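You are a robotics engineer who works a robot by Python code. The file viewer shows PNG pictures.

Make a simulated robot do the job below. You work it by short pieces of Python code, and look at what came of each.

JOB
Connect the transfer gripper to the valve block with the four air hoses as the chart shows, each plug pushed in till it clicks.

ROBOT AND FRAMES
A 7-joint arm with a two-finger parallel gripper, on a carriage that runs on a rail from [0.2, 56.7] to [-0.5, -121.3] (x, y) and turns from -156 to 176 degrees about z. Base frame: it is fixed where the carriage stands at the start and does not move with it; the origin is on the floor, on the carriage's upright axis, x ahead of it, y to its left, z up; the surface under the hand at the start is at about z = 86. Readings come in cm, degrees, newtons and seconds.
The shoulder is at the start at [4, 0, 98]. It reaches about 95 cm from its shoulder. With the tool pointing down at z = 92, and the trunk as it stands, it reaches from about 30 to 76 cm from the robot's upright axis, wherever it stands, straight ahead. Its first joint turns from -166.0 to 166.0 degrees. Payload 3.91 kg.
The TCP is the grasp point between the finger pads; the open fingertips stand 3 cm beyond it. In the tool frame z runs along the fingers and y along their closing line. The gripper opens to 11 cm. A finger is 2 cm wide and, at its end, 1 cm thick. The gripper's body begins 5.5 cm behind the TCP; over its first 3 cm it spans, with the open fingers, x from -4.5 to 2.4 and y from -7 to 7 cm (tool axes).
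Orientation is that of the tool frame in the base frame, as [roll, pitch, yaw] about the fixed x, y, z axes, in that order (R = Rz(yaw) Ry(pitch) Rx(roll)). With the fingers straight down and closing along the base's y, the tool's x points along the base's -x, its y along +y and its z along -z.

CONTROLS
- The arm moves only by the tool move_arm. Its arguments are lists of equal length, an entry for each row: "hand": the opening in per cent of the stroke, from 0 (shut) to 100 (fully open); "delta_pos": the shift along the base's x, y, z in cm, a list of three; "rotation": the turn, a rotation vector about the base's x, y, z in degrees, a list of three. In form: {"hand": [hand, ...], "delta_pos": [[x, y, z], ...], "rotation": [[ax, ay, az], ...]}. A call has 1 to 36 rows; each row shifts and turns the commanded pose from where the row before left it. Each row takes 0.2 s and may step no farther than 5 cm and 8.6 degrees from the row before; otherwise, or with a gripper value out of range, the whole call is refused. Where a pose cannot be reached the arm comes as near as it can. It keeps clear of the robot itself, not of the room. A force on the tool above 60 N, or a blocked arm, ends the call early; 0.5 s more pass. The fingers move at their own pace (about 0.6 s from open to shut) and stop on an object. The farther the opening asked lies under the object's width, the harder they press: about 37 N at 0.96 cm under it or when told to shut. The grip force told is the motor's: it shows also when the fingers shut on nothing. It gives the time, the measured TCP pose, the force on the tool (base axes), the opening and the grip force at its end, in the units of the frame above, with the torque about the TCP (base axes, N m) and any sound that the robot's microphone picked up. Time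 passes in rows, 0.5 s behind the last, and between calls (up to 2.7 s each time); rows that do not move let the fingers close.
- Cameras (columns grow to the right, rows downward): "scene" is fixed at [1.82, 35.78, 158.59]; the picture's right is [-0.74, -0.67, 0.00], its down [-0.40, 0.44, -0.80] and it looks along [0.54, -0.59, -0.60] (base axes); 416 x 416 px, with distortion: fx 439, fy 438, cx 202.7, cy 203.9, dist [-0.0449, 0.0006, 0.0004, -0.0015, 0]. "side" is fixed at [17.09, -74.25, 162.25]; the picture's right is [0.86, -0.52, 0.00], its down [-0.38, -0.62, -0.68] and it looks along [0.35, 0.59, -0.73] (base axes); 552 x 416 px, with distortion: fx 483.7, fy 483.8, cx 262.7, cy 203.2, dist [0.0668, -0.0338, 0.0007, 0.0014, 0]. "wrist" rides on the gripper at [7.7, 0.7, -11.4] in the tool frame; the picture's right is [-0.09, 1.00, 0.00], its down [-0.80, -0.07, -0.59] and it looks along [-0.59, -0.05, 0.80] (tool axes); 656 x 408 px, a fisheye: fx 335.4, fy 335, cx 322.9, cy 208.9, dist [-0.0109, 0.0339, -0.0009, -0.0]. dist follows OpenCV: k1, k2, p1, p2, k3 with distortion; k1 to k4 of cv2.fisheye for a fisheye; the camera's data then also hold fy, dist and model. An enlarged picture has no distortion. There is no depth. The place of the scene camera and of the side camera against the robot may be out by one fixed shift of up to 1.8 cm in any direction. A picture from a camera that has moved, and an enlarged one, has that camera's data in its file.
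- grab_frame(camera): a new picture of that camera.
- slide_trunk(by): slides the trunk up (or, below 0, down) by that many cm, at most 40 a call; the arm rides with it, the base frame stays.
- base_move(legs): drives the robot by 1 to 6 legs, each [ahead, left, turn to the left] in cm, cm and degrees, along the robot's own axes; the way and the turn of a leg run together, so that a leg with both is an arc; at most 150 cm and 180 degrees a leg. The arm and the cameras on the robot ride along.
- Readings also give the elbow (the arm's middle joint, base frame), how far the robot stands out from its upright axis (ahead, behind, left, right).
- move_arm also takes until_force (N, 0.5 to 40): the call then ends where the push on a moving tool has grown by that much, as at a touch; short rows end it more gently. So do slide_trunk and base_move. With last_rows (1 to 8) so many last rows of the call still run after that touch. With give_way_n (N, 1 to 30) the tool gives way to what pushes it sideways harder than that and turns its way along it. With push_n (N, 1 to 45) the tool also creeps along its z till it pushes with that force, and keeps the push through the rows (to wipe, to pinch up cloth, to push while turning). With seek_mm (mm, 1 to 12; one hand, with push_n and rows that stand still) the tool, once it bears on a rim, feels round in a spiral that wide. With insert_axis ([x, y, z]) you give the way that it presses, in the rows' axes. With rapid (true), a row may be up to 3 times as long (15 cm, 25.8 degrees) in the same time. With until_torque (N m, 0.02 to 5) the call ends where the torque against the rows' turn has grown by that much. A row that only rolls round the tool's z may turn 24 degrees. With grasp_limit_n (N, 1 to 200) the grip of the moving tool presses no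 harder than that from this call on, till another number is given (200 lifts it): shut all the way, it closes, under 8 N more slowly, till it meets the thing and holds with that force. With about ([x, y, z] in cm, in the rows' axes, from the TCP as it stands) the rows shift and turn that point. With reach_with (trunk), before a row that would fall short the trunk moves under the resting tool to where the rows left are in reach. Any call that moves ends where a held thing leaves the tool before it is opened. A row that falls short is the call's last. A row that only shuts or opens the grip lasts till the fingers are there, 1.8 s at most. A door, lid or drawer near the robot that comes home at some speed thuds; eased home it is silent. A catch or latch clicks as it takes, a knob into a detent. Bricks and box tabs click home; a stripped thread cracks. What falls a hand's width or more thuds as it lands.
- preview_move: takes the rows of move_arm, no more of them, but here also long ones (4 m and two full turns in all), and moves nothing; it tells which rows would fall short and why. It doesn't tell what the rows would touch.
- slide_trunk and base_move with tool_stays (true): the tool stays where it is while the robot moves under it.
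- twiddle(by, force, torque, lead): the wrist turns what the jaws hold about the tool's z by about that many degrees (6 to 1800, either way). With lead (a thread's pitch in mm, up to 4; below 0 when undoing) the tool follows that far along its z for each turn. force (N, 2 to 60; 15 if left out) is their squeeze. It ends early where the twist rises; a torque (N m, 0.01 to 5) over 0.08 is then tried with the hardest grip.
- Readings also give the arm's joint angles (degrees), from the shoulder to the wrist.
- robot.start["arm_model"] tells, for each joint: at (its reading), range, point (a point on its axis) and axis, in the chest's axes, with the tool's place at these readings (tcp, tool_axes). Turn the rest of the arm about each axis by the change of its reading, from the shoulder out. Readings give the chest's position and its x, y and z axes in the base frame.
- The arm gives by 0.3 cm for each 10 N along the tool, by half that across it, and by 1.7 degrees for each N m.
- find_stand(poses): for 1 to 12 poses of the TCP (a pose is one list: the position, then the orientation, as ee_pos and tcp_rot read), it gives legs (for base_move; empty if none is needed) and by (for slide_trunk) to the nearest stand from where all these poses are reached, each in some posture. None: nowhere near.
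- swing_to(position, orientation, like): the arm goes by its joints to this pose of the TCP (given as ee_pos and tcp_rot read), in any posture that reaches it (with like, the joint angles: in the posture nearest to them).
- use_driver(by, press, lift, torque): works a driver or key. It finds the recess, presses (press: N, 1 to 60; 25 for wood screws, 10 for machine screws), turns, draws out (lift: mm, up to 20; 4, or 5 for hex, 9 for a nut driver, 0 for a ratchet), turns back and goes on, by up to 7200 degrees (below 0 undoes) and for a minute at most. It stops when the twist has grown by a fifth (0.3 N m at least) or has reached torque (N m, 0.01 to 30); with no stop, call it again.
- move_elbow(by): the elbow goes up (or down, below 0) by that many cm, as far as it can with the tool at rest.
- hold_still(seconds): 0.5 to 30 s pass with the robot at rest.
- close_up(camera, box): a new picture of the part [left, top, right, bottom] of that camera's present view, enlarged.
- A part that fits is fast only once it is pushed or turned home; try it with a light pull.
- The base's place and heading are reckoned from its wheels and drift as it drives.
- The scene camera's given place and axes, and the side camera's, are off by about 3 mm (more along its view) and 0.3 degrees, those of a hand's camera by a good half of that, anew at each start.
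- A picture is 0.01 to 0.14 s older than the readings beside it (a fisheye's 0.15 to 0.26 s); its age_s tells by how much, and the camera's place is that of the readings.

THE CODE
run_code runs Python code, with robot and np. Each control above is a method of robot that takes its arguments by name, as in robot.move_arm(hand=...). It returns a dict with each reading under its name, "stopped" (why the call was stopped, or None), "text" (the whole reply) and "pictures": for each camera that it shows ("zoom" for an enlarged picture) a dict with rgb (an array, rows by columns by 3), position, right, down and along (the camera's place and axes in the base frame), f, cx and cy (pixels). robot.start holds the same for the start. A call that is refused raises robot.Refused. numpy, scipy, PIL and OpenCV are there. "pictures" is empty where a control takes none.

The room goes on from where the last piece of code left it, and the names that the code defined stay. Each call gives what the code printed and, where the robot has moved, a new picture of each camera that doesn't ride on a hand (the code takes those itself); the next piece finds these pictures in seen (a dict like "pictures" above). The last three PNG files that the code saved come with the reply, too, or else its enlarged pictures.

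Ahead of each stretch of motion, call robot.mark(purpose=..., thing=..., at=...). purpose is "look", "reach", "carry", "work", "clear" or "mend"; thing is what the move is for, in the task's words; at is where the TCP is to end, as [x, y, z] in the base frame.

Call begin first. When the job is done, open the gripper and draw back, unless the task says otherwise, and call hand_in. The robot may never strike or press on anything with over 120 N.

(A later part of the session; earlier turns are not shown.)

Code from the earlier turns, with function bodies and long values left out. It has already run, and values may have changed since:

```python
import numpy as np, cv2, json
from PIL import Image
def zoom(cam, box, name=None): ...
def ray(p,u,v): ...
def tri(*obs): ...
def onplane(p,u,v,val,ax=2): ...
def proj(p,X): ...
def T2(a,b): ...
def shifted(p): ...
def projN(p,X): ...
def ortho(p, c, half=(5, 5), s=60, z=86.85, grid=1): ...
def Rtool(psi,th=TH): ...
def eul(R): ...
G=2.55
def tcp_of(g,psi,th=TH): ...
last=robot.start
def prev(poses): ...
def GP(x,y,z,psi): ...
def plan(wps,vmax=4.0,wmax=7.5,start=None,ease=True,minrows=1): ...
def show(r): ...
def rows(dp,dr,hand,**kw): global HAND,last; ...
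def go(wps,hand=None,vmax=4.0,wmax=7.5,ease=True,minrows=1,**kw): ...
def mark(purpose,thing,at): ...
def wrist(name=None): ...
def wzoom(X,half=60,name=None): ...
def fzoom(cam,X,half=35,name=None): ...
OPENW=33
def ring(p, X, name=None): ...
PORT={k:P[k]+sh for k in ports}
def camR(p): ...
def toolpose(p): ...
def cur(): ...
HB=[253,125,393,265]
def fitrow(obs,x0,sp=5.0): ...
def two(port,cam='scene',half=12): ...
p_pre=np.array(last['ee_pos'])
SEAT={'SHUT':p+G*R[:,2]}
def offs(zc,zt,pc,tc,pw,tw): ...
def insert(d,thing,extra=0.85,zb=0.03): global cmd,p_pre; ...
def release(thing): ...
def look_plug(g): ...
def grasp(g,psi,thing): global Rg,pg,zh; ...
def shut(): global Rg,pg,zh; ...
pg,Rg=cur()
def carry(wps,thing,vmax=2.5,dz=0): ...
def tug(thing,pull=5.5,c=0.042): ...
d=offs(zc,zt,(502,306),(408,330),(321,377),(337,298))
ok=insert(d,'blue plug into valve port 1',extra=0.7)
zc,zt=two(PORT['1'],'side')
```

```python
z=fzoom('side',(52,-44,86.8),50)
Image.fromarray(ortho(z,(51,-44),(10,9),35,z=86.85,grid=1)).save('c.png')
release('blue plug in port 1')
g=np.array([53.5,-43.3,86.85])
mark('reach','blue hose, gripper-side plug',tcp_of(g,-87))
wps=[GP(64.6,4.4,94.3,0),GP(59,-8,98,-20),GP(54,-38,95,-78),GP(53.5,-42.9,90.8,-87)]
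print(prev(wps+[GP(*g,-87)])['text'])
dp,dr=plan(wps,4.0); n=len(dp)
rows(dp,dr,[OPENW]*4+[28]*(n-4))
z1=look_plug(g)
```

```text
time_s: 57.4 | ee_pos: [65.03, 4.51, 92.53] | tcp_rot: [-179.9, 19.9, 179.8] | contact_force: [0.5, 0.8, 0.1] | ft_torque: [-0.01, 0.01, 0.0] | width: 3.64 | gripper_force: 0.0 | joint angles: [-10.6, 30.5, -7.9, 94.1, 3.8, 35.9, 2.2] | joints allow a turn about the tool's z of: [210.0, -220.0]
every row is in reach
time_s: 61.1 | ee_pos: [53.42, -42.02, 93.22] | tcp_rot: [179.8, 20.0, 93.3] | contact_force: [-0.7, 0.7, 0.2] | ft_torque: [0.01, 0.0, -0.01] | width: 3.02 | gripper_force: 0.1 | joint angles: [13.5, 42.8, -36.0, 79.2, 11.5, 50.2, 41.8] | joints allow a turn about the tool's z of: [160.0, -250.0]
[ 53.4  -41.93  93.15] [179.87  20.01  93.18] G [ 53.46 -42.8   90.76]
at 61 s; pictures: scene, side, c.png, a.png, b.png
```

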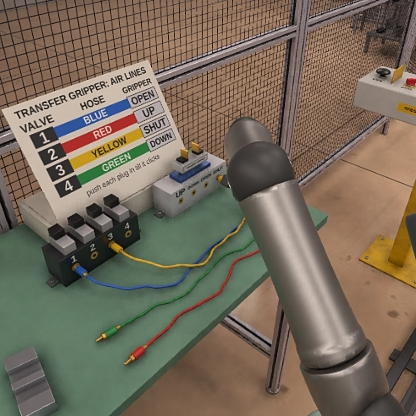

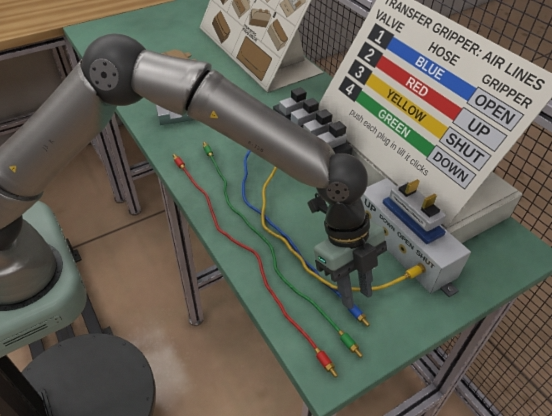

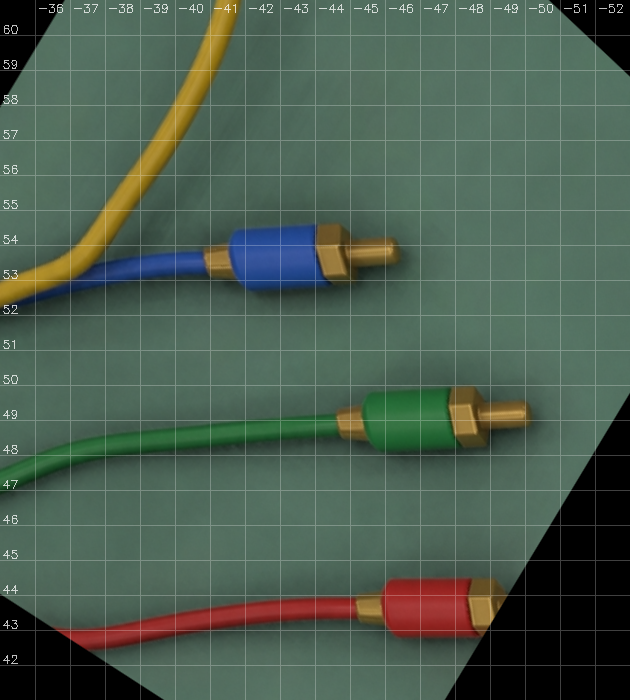

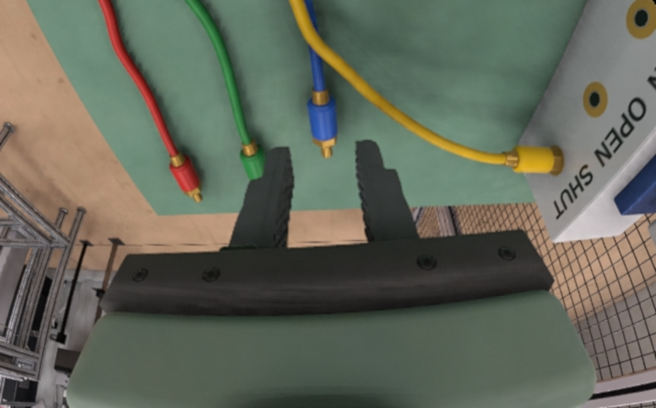

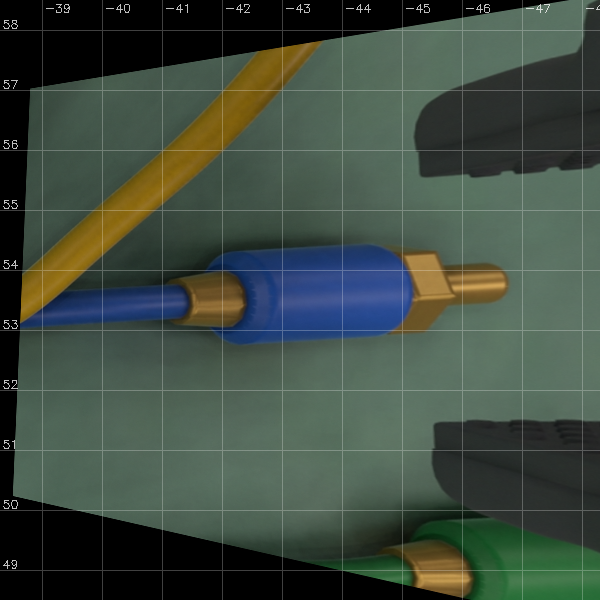

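```python
grasp(np.array([53.6,-43.05,86.85]),-86.5,'blue hose, gripper-side plug')
shut()
z=fzoom('side',pg+G*Rg[:,2],20,'c.png')
```

```text
time_s: 63.2 | ee_pos: [53.51, -42.38, 89.38] | tcp_rot: [179.9, 20.1, 93.3] | contact_force: [0.0, -0.2, -0.9] | ft_torque: [-0.02, 0.03, -0.04] | width: 3.02 | gripper_force: 0.1 | joint angles: [14.3, 45.6, -34.8, 80.7, 12.5, 46.0, 41.7] | joints allow a turn about the tool's z of: [160.0, -250.0]
G [ 53.51 -43.09  86.86] ee z 86.97999999999999
time_s: 63.7 | ee_pos: [53.5, -42.38, 89.39] | tcp_rot: [-179.7, 20.2, 93.4] | contact_force: [-0.6, 0.3, 1.1] | mean force: [0.35, 0.14, 0.17] | ft_torque: [0.0, 0.0, 0.0] | width: 1.45 | gripper_force: 37.2 | joint angles: [14.2, 45.8, -34.9, 80.4, 12.3, 46.5, 41.8] | joints allow a turn about the tool's z of: [160.0, -250.0]
G [ 53.59 -43.06  87.  ] [-179.71   20.02   93.52]
at 64 s; pictures: scene, side, a.png, b.png, c.png
```

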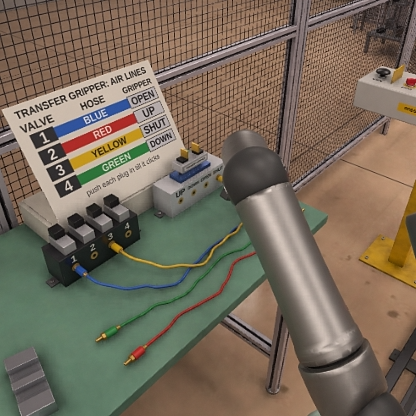

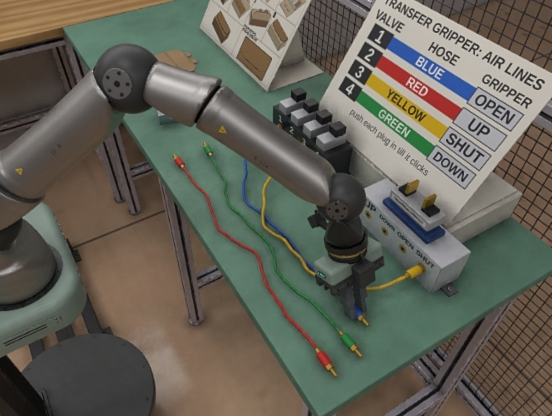

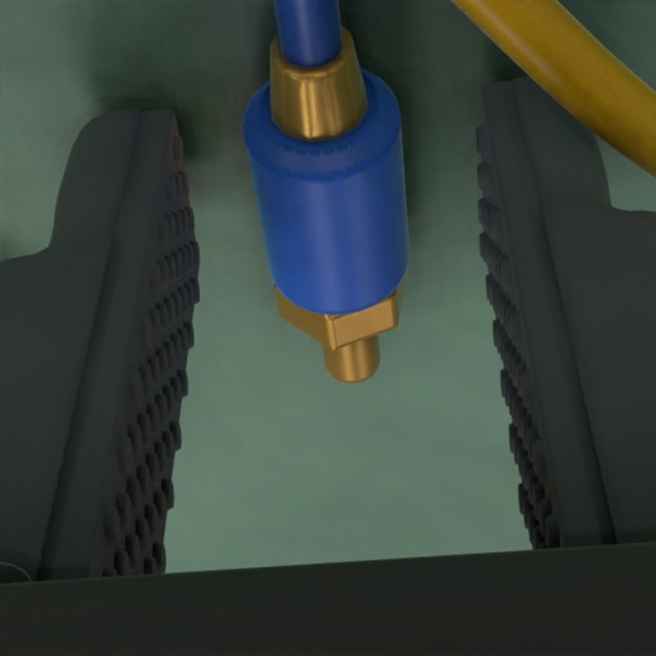

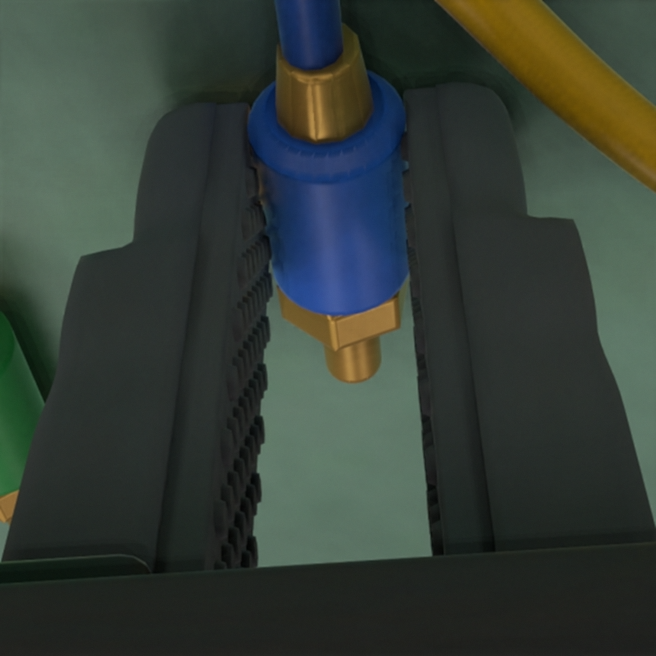

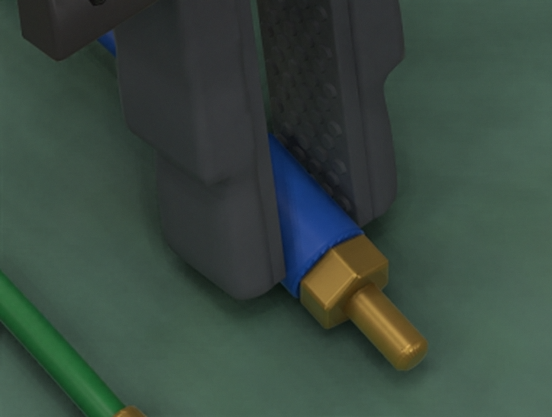

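```python
mark('carry','blue hose, gripper-side plug',tcp_of((63.4,-38.5,90.35),0))
wps=[GP(51.3,-43.5,90.0,-72),GP(50.5,-42,94.5,-36)]
print(prev(wps)['text'])
go(wps,vmax=2.0,wmax=7)
wrist('a.png'); fzoom('side',(52,-25,88),80,'b.png')
```

```text
every row is in reach
time_s: 66.2 | ee_pos: [49.71, -41.73, 96.79] | tcp_rot: [-179.8, 20.0, 144.2] | contact_force: [-0.4, 0.5, 0.0] | ft_torque: [-0.03, -0.01, -0.07] | width: 1.44 | gripper_force: 37.3 | joint angles: [33.7, 29.0, -13.2, 89.5, 13.3, 43.0, -16.5] | joints allow a turn about the tool's z of: [220.0, -200.0]
at 66 s; pictures: scene, side, a.png, b.png
```

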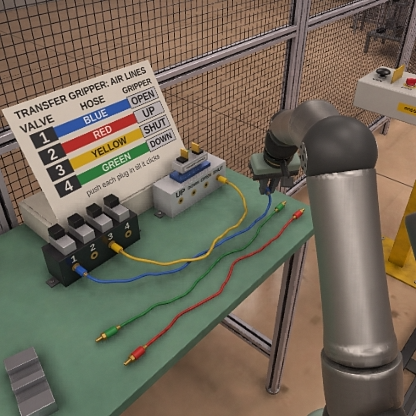

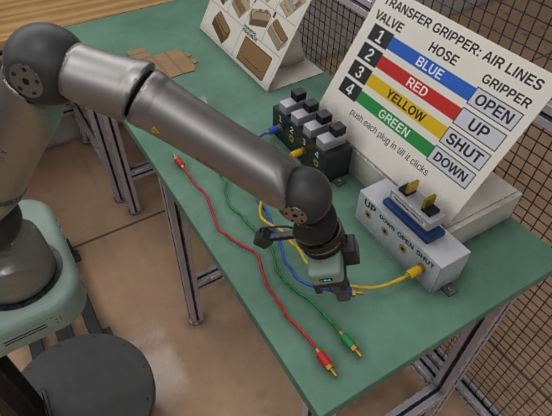

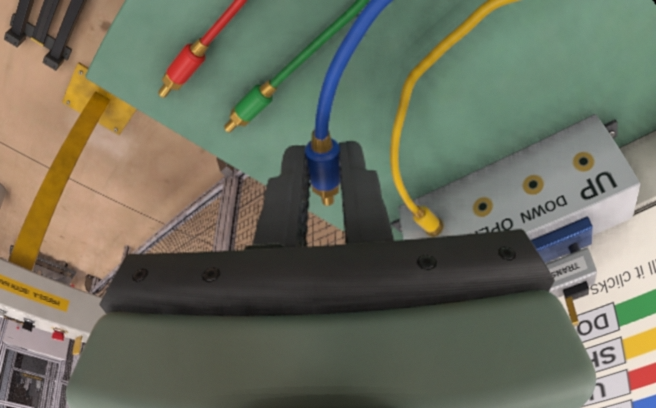

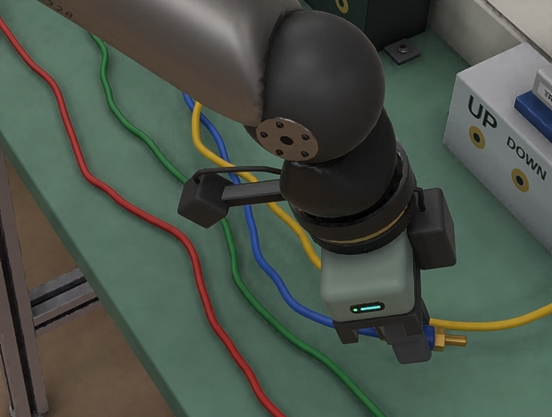

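```python
carry([GP(57,-39.3,93.8,-8),GP(61.5,-38.5,90.6,0),GP(63.3,-38.5,90.35,0)],'blue hose, gripper-side plug',vmax=2.2)
zc,zt=two(PORT['OPEN'],'scene'); wrist('c.png');
```

```text
10 rows
time_s: 68.7 | ee_pos: [62.25, -38.26, 92.7] | tcp_rot: [-180.0, 20.5, -179.9] | contact_force: [0.1, -0.3, -0.4] | ft_torque: [0.0, 0.01, -0.02] | width: 1.45 | gripper_force: 37.4 | joint angles: [37.4, 44.5, 1.0, 68.5, 14.7, 51.4, -44.5] | joints allow a turn about the tool's z of: [240.0, -160.0]
[ 179.94   20.24 -179.89] G [ 63.21 -38.29  90.14]
at 69 s; pictures: scene, side, a.png, b.png, c.png
```

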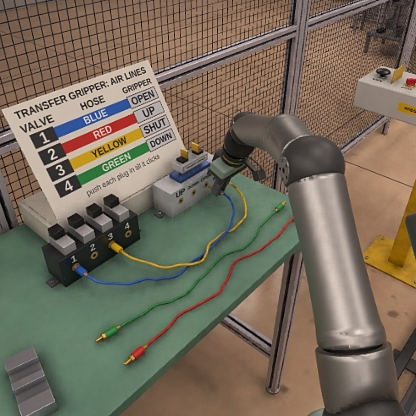

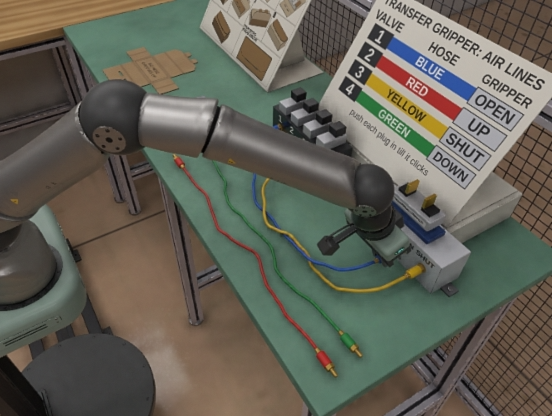

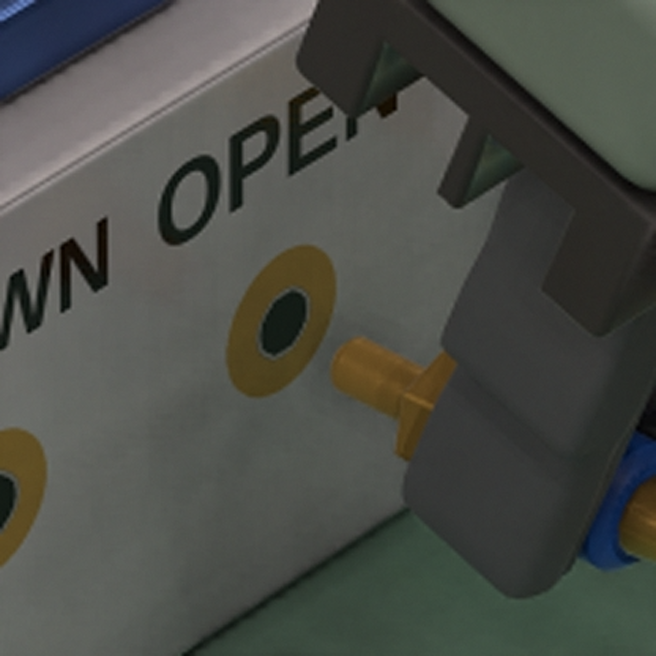

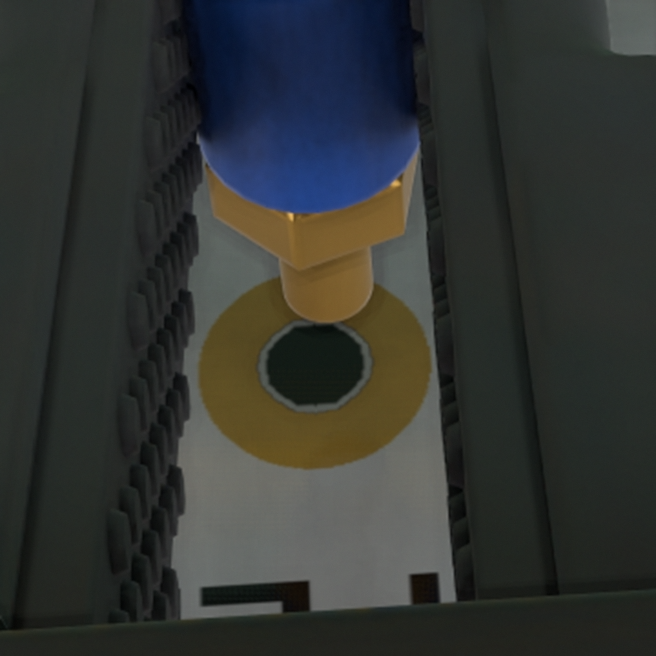

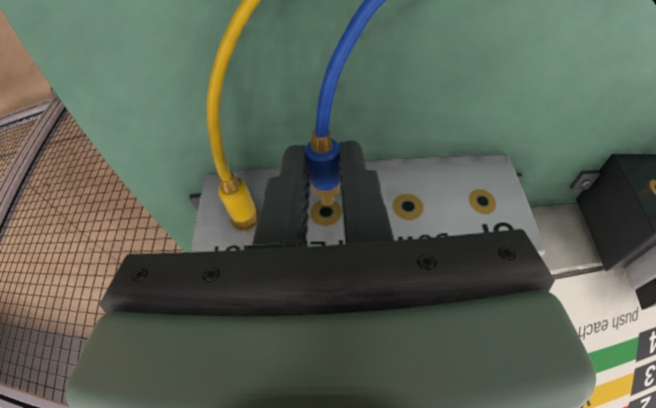

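```python
d=offs(zc,zt,(284,322),(346,364),(315,366),(328,289))
assert abs(d[1])<0.4 and abs(d[2])<0.35
ok=insert(d,'blue plug into OPEN',extra=0.85,zb=0.05)
if ok: held,SEAT['OPEN']=tug('blue plug in OPEN',pull=5)
zc,zt=two(PORT['OPEN'],'scene')
z=fzoom('side',(48,-44,86.8),50)
Image.fromarray(ortho(z,(48,-44),(9,9),35,z=86.85,grid=1)).save('c.png')
```

```text
port [ 68.28 -38.48  89.72] [0.11, 0.11] tip [ 67.14 -38.29  89.75] [0.11, 0.11] port-tip [ 1.14 -0.19 -0.03] tip in tool [-3.55 -0.01  4.28]
time_s: 70.6 | ee_pos: [63.79, -38.5, 92.56] | tcp_rot: [179.9, 20.0, -179.8] | contact_force: [-0.1, 1.8, -2.5] | ft_torque: [0.08, 0.05, 0.02] | width: 1.45 | gripper_force: 37.0 | joint angles: [36.5, 47.1, 0.7, 63.8, 14.1, 53.8, -43.3] | joints allow a turn about the tool's z of: [230.0, -160.0] | stopped in row 6: the force on the tool changed by as much as was asked; the commanded pose now lies on the row's line, as far along as the tool got
STOP at [ 1.54 -0.24 -0.14]
at 71 s; pictures: scene, side, a.png, b.png, c.png
```

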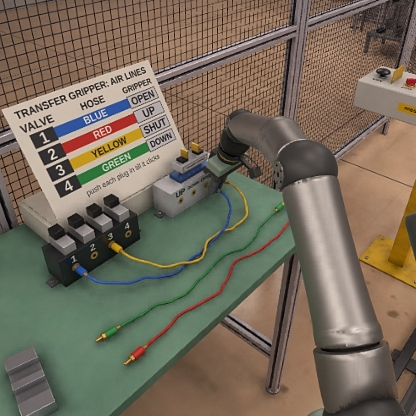

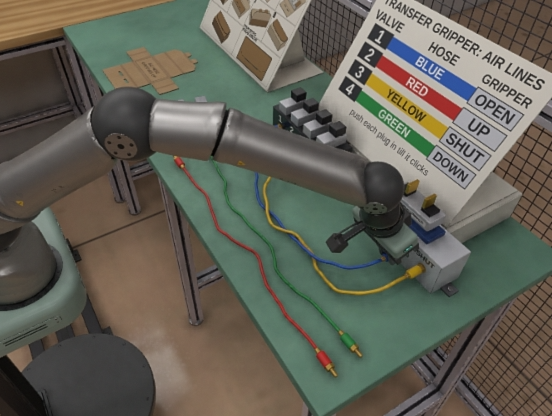

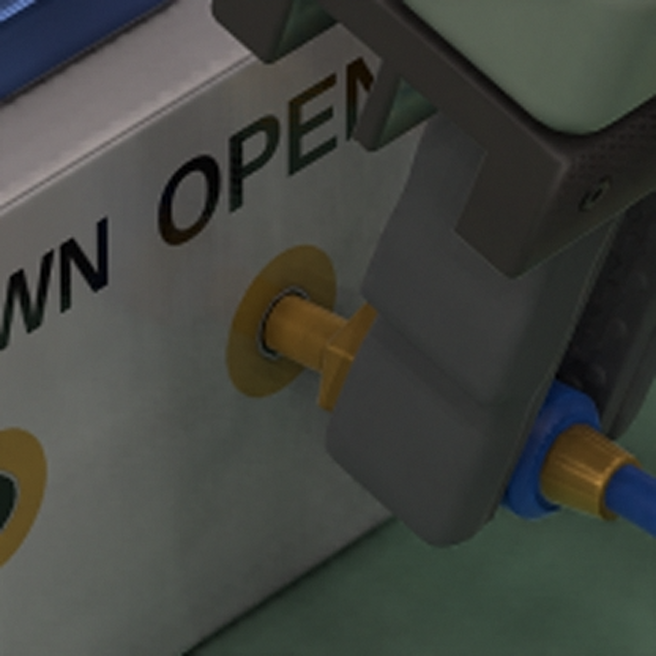

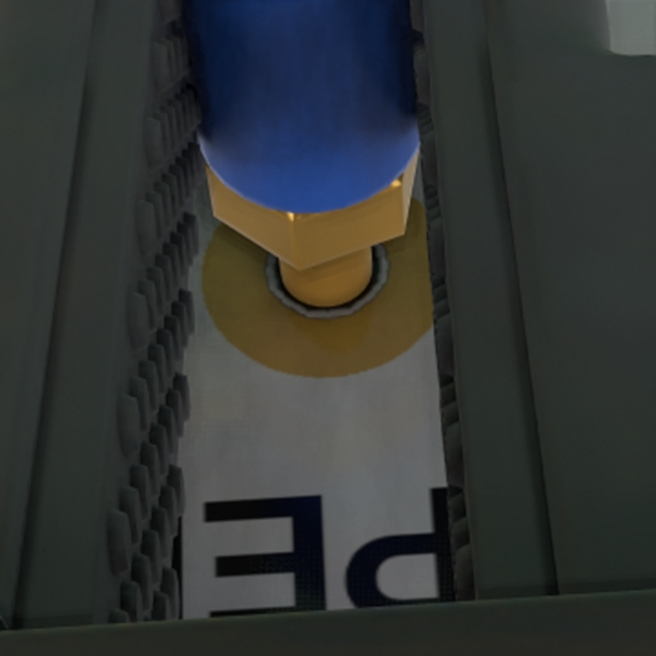

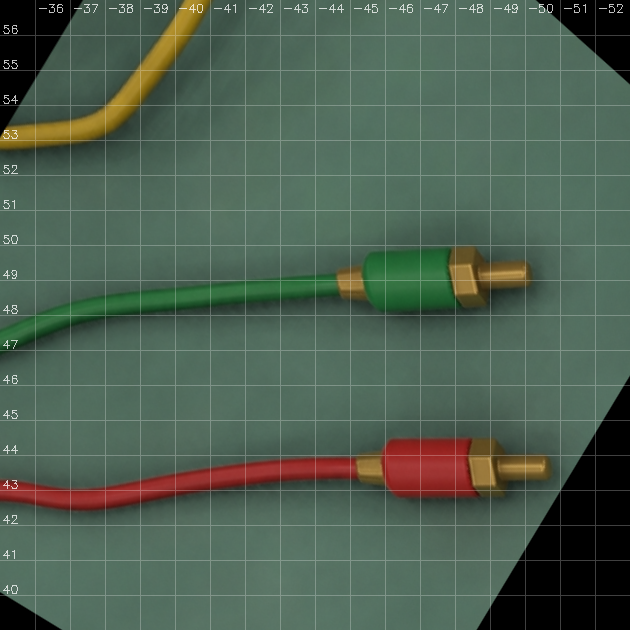

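```python
def press(L,uf=30):
    n=int(np.ceil(L/0.2)); r=rows([[L/n,0,0]]*n,[[0,0,0]]*n,0,until_force=uf)
    print('went',np.array(last['ee_pos'])-p_pre); return 'heard' in r['text']
ok=press(1.9)
if ok: held,SEAT['OPEN']=tug('blue plug in OPEN',pull=5)
zc,zt=two(PORT['OPEN'],'scene')
```

```text
time_s: 72.9 | ee_pos: [65.13, -38.64, 92.58] | tcp_rot: [179.5, 19.3, -179.8] | contact_force: [-16.6, 6.2, -1.7] | ft_torque: [0.1, 0.36, 0.15] | width: 1.44 | gripper_force: 36.8 | joint angles: [35.6, 49.6, 0.2, 58.9, 13.5, 56.6, -41.7] | joints allow a turn about the tool's z of: [230.0, -150.0] | heard: snap
went [ 2.88 -0.38 -0.12]
time_s: 74.0 | ee_pos: [64.98, -38.57, 92.48] | tcp_rot: [-180.0, 20.5, -179.9] | contact_force: [5.1, 2.0, -2.3] | mean force: [4.99, 1.29, -2.81] | ft_torque: [0.04, -0.05, 0.03] | width: 1.44 | gripper_force: 36.7 | joint angles: [36.0, 48.5, 0.7, 61.2, 14.0, 54.2, -42.4] | joints allow a turn about the tool's z of: [230.0, -160.0]
back 0.9072000000000001 moved -0.14999999999999147 held True G [ 65.82 -38.53  90.05]
at 74 s; pictures: scene, side, a.png, b.png
```

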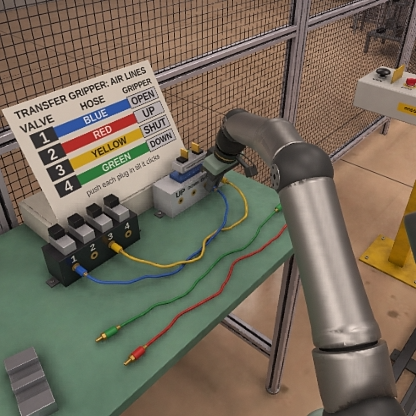

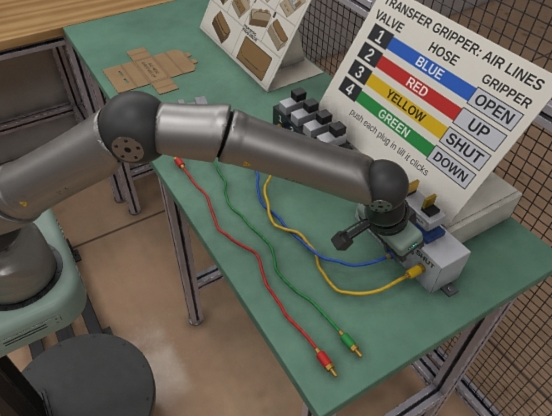

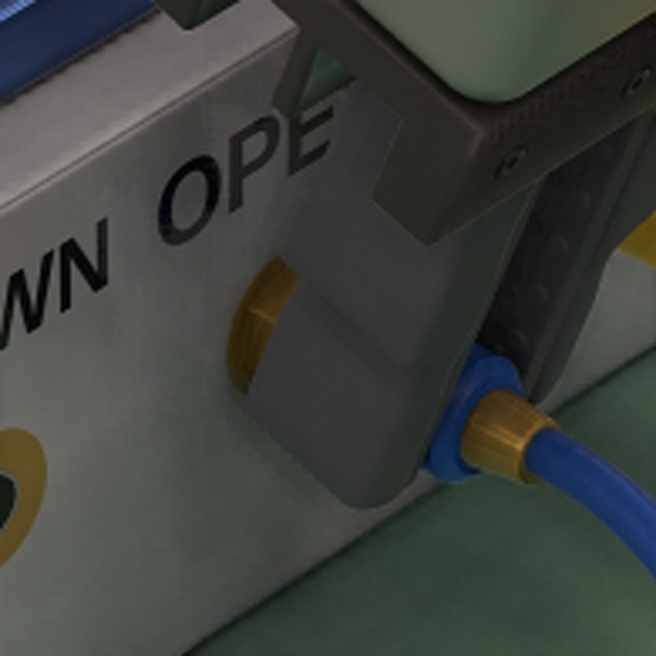

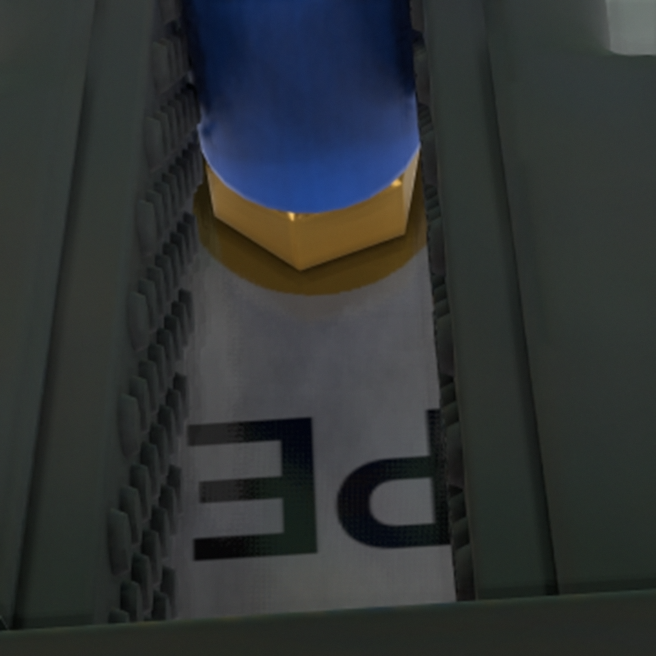

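```python
OPENW=30
release('blue plug in OPEN')
g=np.array([48.95,-46.8,86.85])
mark('reach','green hose, gripper-side plug',tcp_of(g,-87))
wps=[GP(64.3,-38.5,94.5,0),GP(57,-42,96,-40),GP(50,-45.8,93.3,-80),GP(48.95,-46.4,90.6,-87)]
print(prev(wps+[GP(*g,-87)])['text'])
go(wps,vmax=3.5)
z1=look_plug(g)
```

```text
time_s: 75.0 | ee_pos: [64.81, -38.7, 92.65] | tcp_rot: [-180.0, 20.5, -179.9] | contact_force: [0.0, 0.6, 0.6] | ft_torque: [-0.03, 0.0, 0.01] | width: 3.36 | gripper_force: 0.1 | joint angles: [36.1, 48.5, 0.7, 61.1, 14.0, 54.4, -42.4] | joints allow a turn about the tool's z of: [230.0, -160.0]
every row is in reach
time_s: 78.5 | ee_pos: [49.01, -45.57, 93.14] | tcp_rot: [179.9, 19.9, 93.0] | contact_force: [1.0, 0.2, -0.6] | ft_torque: [-0.02, 0.0, -0.02] | width: 3.36 | gripper_force: 0.0 | joint angles: [19.9, 40.2, -33.0, 82.5, 9.7, 47.4, 37.8] | joints allow a turn about the tool's z of: [160.0, -240.0]
[ 48.96 -45.63  93.06] [179.81  19.84  93.02] G [ 49.02 -46.5   90.66]
at 78 s; pictures: scene, side, a.png, b.png
```

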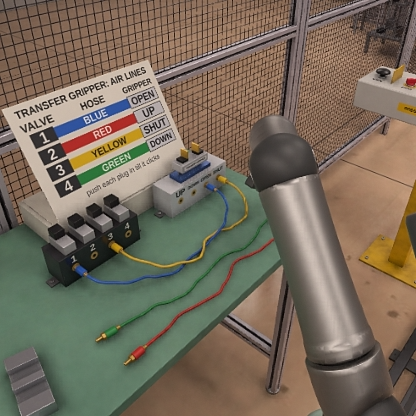

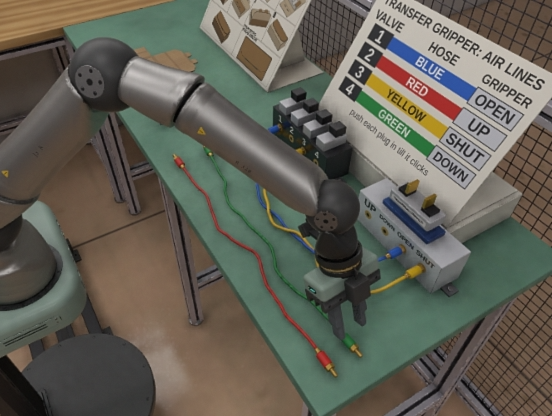

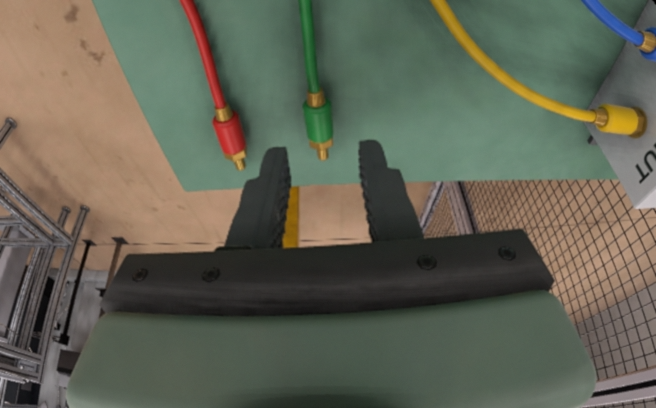

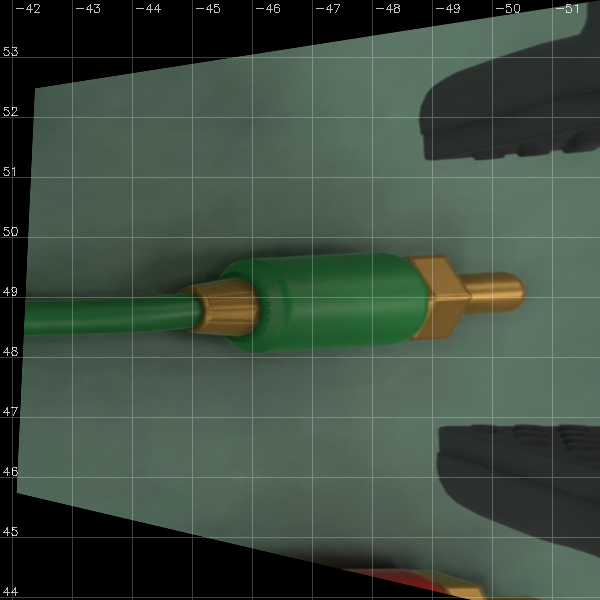

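```python
grasp(np.array([48.92,-46.8,86.8]),-86.7,'green hose, gripper-side plug')
shut()
if 1.3<last['width']<1.6:
    carry([GP(49.8,-45.5,90.5,-76),GP(54,-39,94,-34),GP(58.5,-34.5,93,-6),GP(61.6,-33.55,90.4,0),GP(63.4,-33.55,90.15,0)],'green hose, gripper-side plug',vmax=2.5)
    zc,zt=two(PORT['DOWN'],'scene'); zoom('wrist',HB,'c.png')
```

```text
time_s: 80.6 | ee_pos: [48.78, -45.84, 89.25] | tcp_rot: [-179.6, 20.4, 93.2] | contact_force: [-0.6, -0.1, 0.1] | ft_torque: [0.01, 0.0, -0.03] | width: 3.36 | gripper_force: 0.1 | joint angles: [20.3, 43.1, -32.2, 84.3, 10.4, 43.0, 37.8] | joints allow a turn about the tool's z of: [160.0, -250.0]
G [ 48.88 -46.7   86.83] ee z 86.85
time_s: 81.1 | ee_pos: [48.8, -45.72, 89.3] | tcp_rot: [-179.7, 20.2, 93.3] | contact_force: [-0.4, -0.1, -0.9] | mean force: [0.09, 0.49, 0.15] | ft_torque: [0.04, 0.04, 0.02] | width: 1.44 | gripper_force: 37.2 | joint angles: [20.3, 43.1, -32.2, 84.3, 10.4, 43.0, 37.9] | joints allow a turn about the tool's z of: [160.0, -250.0]
G [ 48.94 -46.63  86.9 ] [-179.77   20.12   93.18]
16 rows
time_s: 84.7 | ee_pos: [62.71, -33.68, 92.22] | tcp_rot: [-180.0, 19.8, -179.7] | contact_force: [0.5, 0.1, -0.9] | ft_torque: [-0.01, 0.01, -0.01] | width: 1.44 | gripper_force: 37.4 | joint angles: [35.0, 41.0, 3.1, 75.4, 11.9, 47.5, -40.0] | joints allow a turn about the tool's z of: [240.0, -170.0]
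[ 179.92   19.73 -179.79] G [ 63.43 -33.64  89.91]
at 85 s; pictures: scene, side, a.png, b.png, c.png
```

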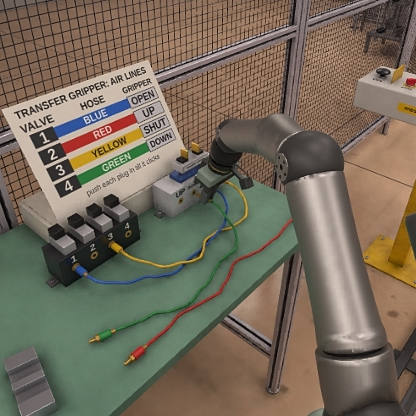

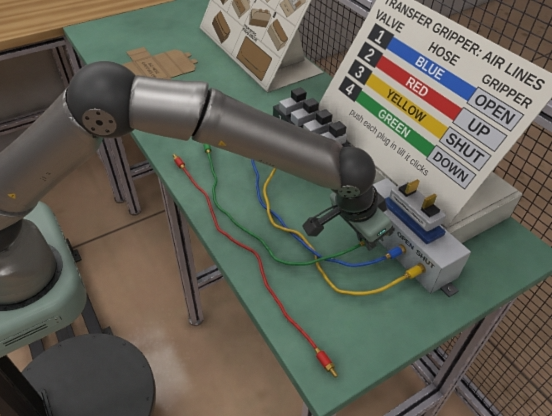

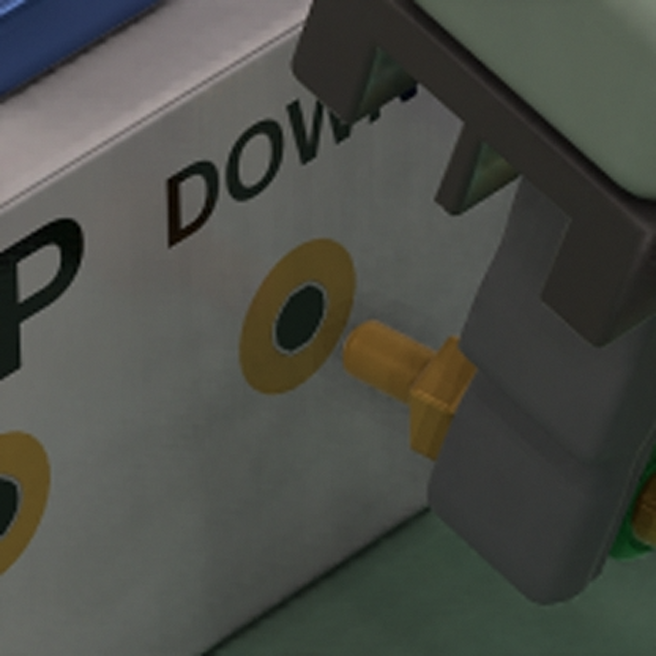

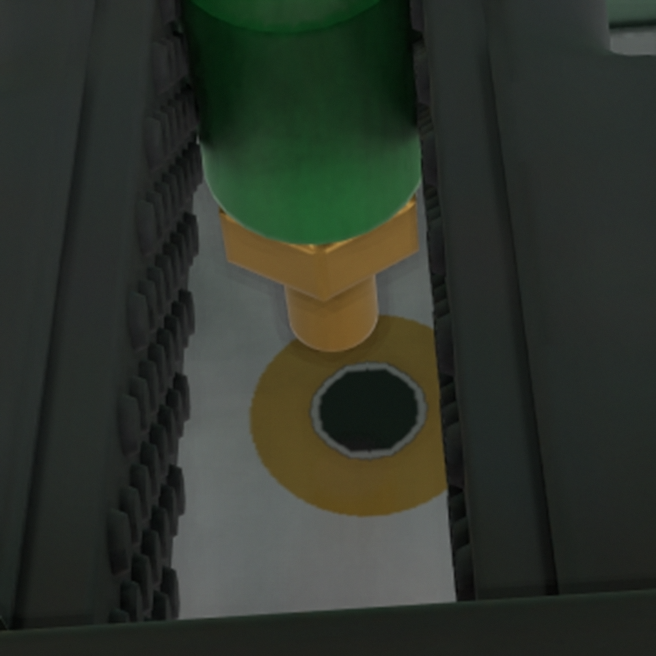

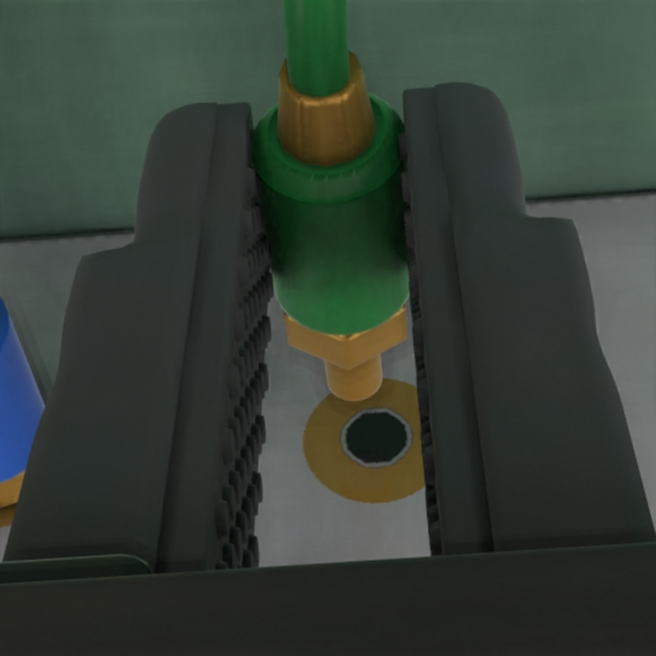

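```python
def insert(d,thing,extra=0.85,zb=0.03,yb=0.0):
    global p_pre
    p,R=cur(); mark('work',thing,p+np.array([d[0]+1.4,d[1],d[2]]))
    p_pre=np.array(last['ee_pos'])
    L1=d[0]+0.6; a=max(0.0,min(0.5,d[0]-0.45)); n=int(np.ceil((L1-a)/0.33))
    dp=[[a*0.5,(d[1]+yb)*0.6,(d[2]+zb)*0.6],[a*0.5,(d[1]+yb)*0.4,(d[2]+zb)*0.4]]+[[(L1-a)/n,0,0]]*n
    r=rows(dp,[[0,0,0]]*len(dp),0,until_force=13)
    if r['stopped']: print('STOP at',np.array(last['ee_pos'])-p_pre); return False
    return press(0.8+extra)
d=offs(zc,zt,(301,318),(359,347),(369,411),(333,318))
assert abs(d[1])<0.4 and abs(d[2])<0.35
ok=insert(d,'green plug into DOWN',extra=0.8,zb=0.06,yb=0.04)
if ok: held,SEAT['DOWN']=tug('green plug in DOWN',pull=5)
zc,zt=two(PORT['DOWN'],'scene')
z=fzoom('scene',(49,11,86.8),55)
Image.fromarray(ortho(z,(49,10),(10,9),35,z=86.85,grid=1)).save('c.png')
```

```text
port [ 68.19 -33.34  89.96] [0.03, 0.03] tip [ 67.5  -33.6   89.62] [0.08, 0.08] port-tip [0.69 0.26 0.34] tip in tool [-3.74  0.02  4.2 ]
time_s: 86.2 | ee_pos: [63.43, -33.39, 92.76] | tcp_rot: [179.7, 19.4, -179.8] | contact_force: [-9.5, 3.1, 0.2] | ft_torque: [0.05, 0.15, 0.13] | width: 1.44 | gripper_force: 36.7 | joint angles: [34.1, 41.8, 2.8, 73.1, 11.4, 49.3, -38.8] | joints allow a turn about the tool's z of: [230.0, -170.0]
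time_s: 88.1 | ee_pos: [63.89, -33.43, 92.79] | tcp_rot: [179.6, 17.5, -179.7] | contact_force: [-37.1, 4.1, -1.0] | ft_torque: [0.07, 0.82, 0.22] | width: 1.45 | gripper_force: 37.3 | joint angles: [33.0, 43.9, 1.9, 69.2, 10.2, 52.8, -37.3] | joints allow a turn about the tool's z of: [230.0, -170.0]
went [1.18 0.25 0.57]
at 88 s; pictures: scene, side, a.png, b.png, c.png
```

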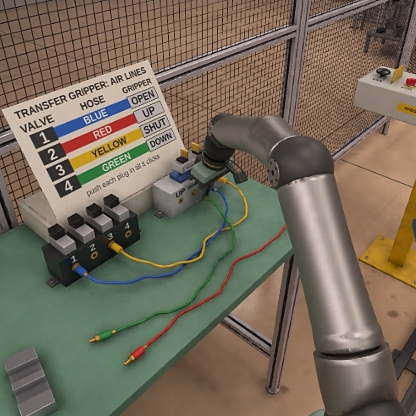

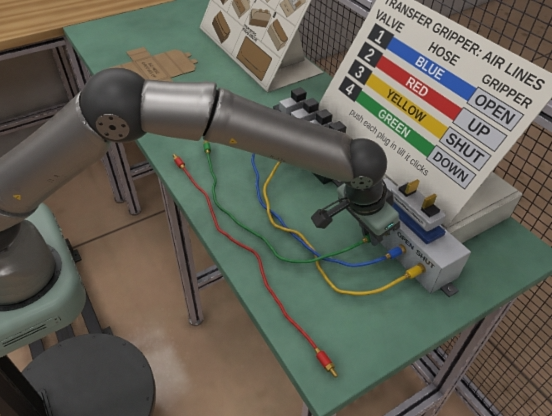

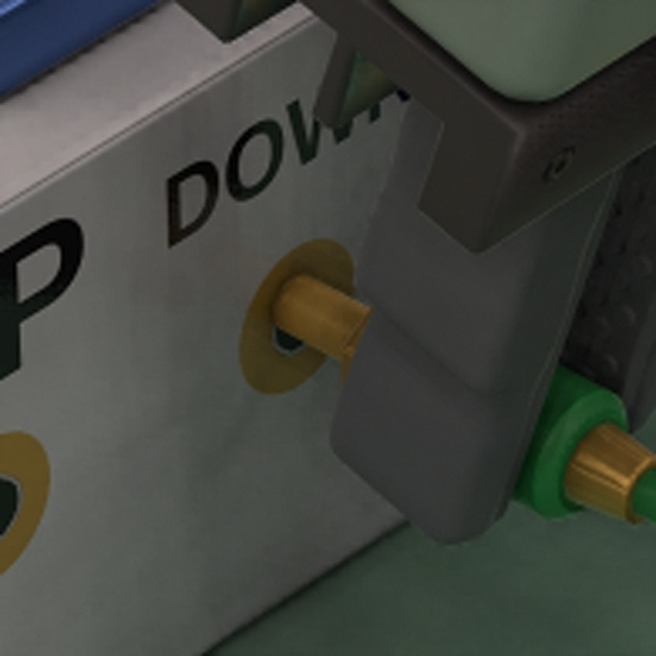

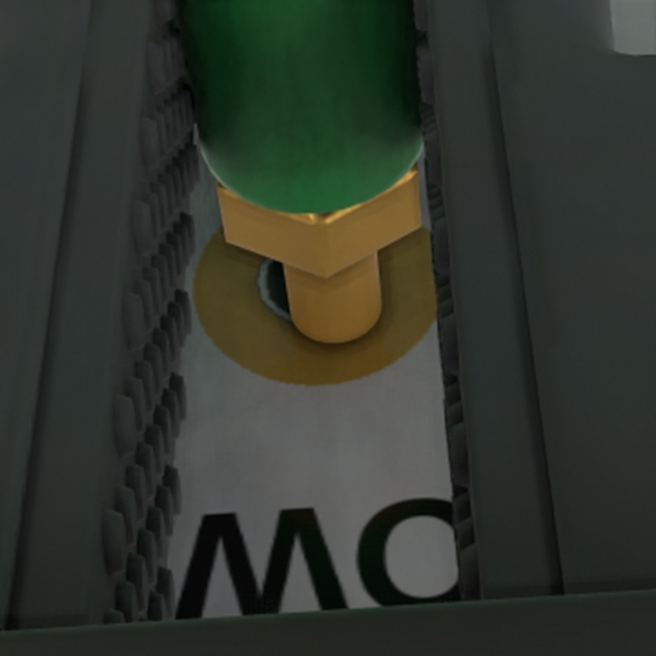

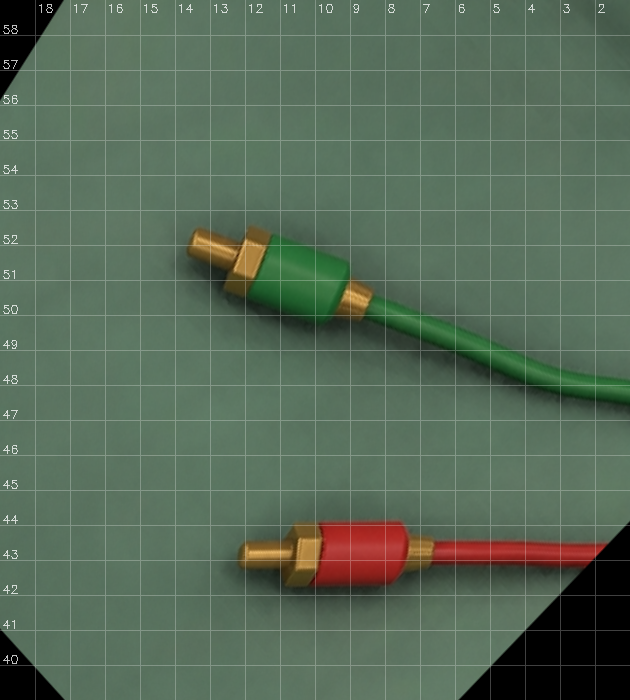

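```python
p,R=cur(); mark('mend','green plug into DOWN',p+np.array([-0.5,-0.1,-0.3]))
rows([[-0.8,0,0],[-0.8,0,0],[-0.5,-0.05,-0.15],[0,-0.05,-0.1]],[[0,0,0]]*4,0)
p,R=cur(); print(eul(R),p+G*R[:,2])
zc,zt=two(PORT['DOWN'],'scene',half=16); zh=zoom('wrist',HB,'c.png')
```

```text
time_s: 89.3 | ee_pos: [63.47, -33.56, 92.71] | tcp_rot: [-180.0, 19.9, -179.7] | contact_force: [0.6, 0.4, -0.3] | ft_torque: [-0.03, -0.01, -0.01] | width: 1.45 | gripper_force: 37.2 | joint angles: [34.3, 41.7, 3.0, 73.7, 11.6, 48.4, -39.0] | joints allow a turn about the tool's z of: [240.0, -170.0]
[ 179.93   19.66 -179.86] [ 64.32 -33.51  90.16]
at 89 s; pictures: scene, side, a.png, b.png, c.png
```

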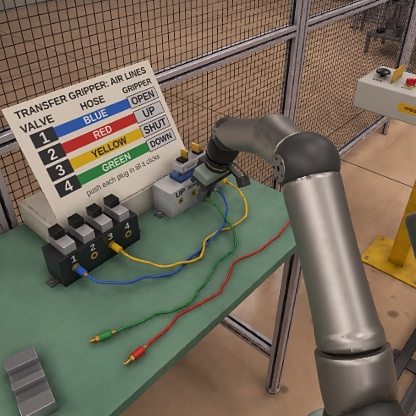

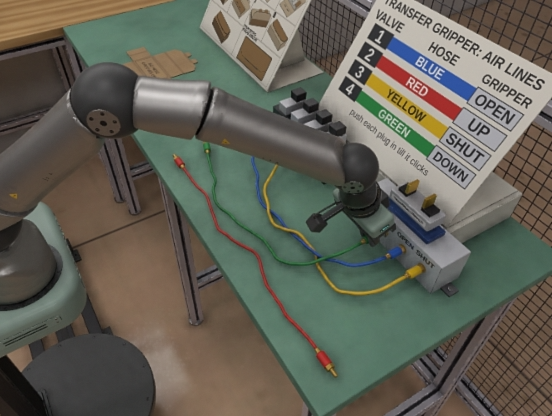

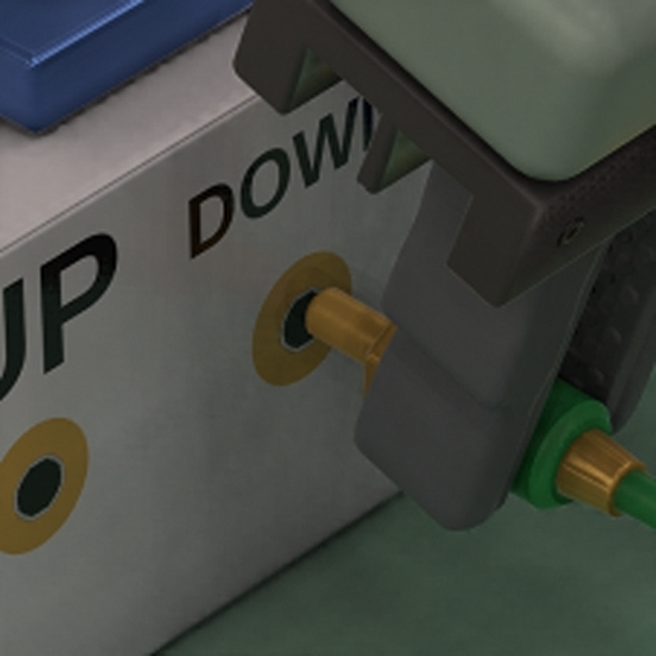

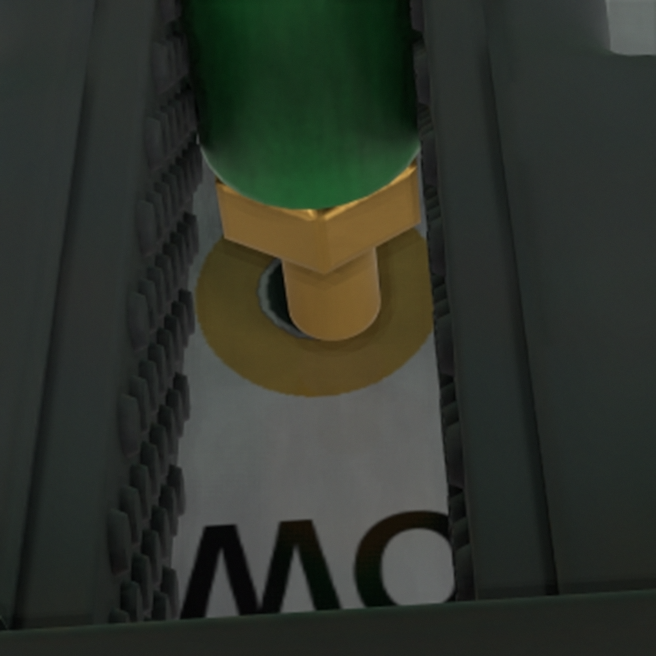

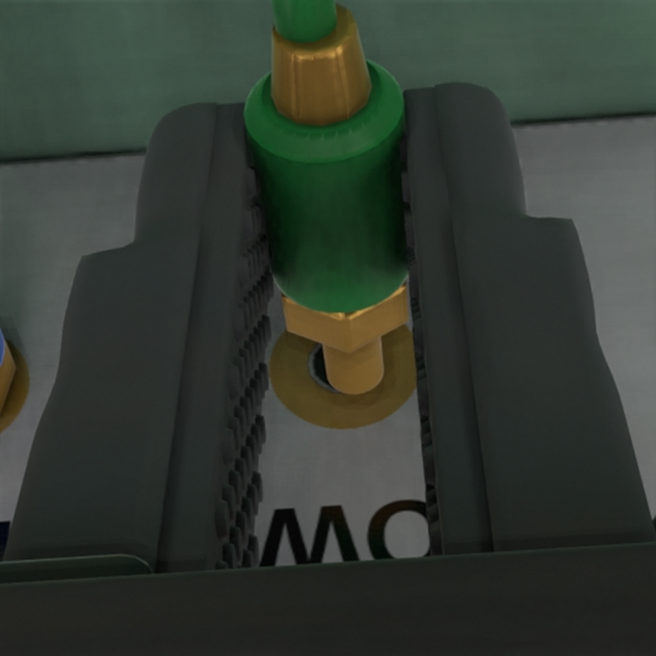

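```python
d=offs(zc,zt,(303,320),(318,310),(314,292),(333,306))
t1,r1=tri((zc,318,310),(zt,333,306)); t2,r2=tri((zc,627,489),(zh,307,20))
ax=t1-t2; print(t1,t2,r1,r2,ax,np.linalg.norm(ax),'pitch',np.degrees(np.arctan2(ax[2],ax[0])),'yaw',np.degrees(np.arctan2(ax[1],ax[0])))
a=proj(zc,t1); b=proj(zc,t1-np.array([5.3,0,0])); print('level plug tail would be at',b-a+np.array([318,310]), 'px per cm z',proj(zc,t1+np.array([-5.3,0,-1]))-b)
```

```text
port [ 68.46 -33.62  89.55] [0.07, 0.07] tip [ 68.03 -33.46  90.  ] [0.08, 0.08] port-tip [ 0.43 -0.16 -0.45] tip in tool [-3.44  0.04  3.96]
[ 68.03 -33.46  90.  ] [ 62.55 -33.53  89.69] [0.08, 0.08] [0.13, 0.13] [5.48 0.07 0.31] 5.488008698042359 pitch 3.195792050327326 yaw 0.6798168377973539
level plug tail would be at [617.59 469.35] px per cm z [-0.69 61.98]
at 89 s; pictures: none, as the robot has not moved
```

```python
rows([[0.05,-0.09,-0.13],[0.04,-0.05,-0.12]],[[0,1.1,0],[0,1.1,0]],0)
p,R=cur(); print(eul(R),p+G*R[:,2])
zc,zt=two(PORT['DOWN'],'scene',half=12)
```

```text
time_s: 90.1 | ee_pos: [63.51, -33.54, 92.22] | tcp_rot: [179.8, 17.8, -179.8] | contact_force: [0.2, 0.0, -0.2] | ft_torque: [0.0, 0.01, -0.01] | width: 1.45 | gripper_force: 36.8 | joint angles: [33.6, 42.8, 2.1, 71.6, 10.6, 50.9, -38.0] | joints allow a turn about the tool's z of: [230.0, -170.0]
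[ 179.71   17.83 -179.95] [ 64.35 -33.71  89.95]
at 90 s; pictures: scene, side, a.png, b.png
```

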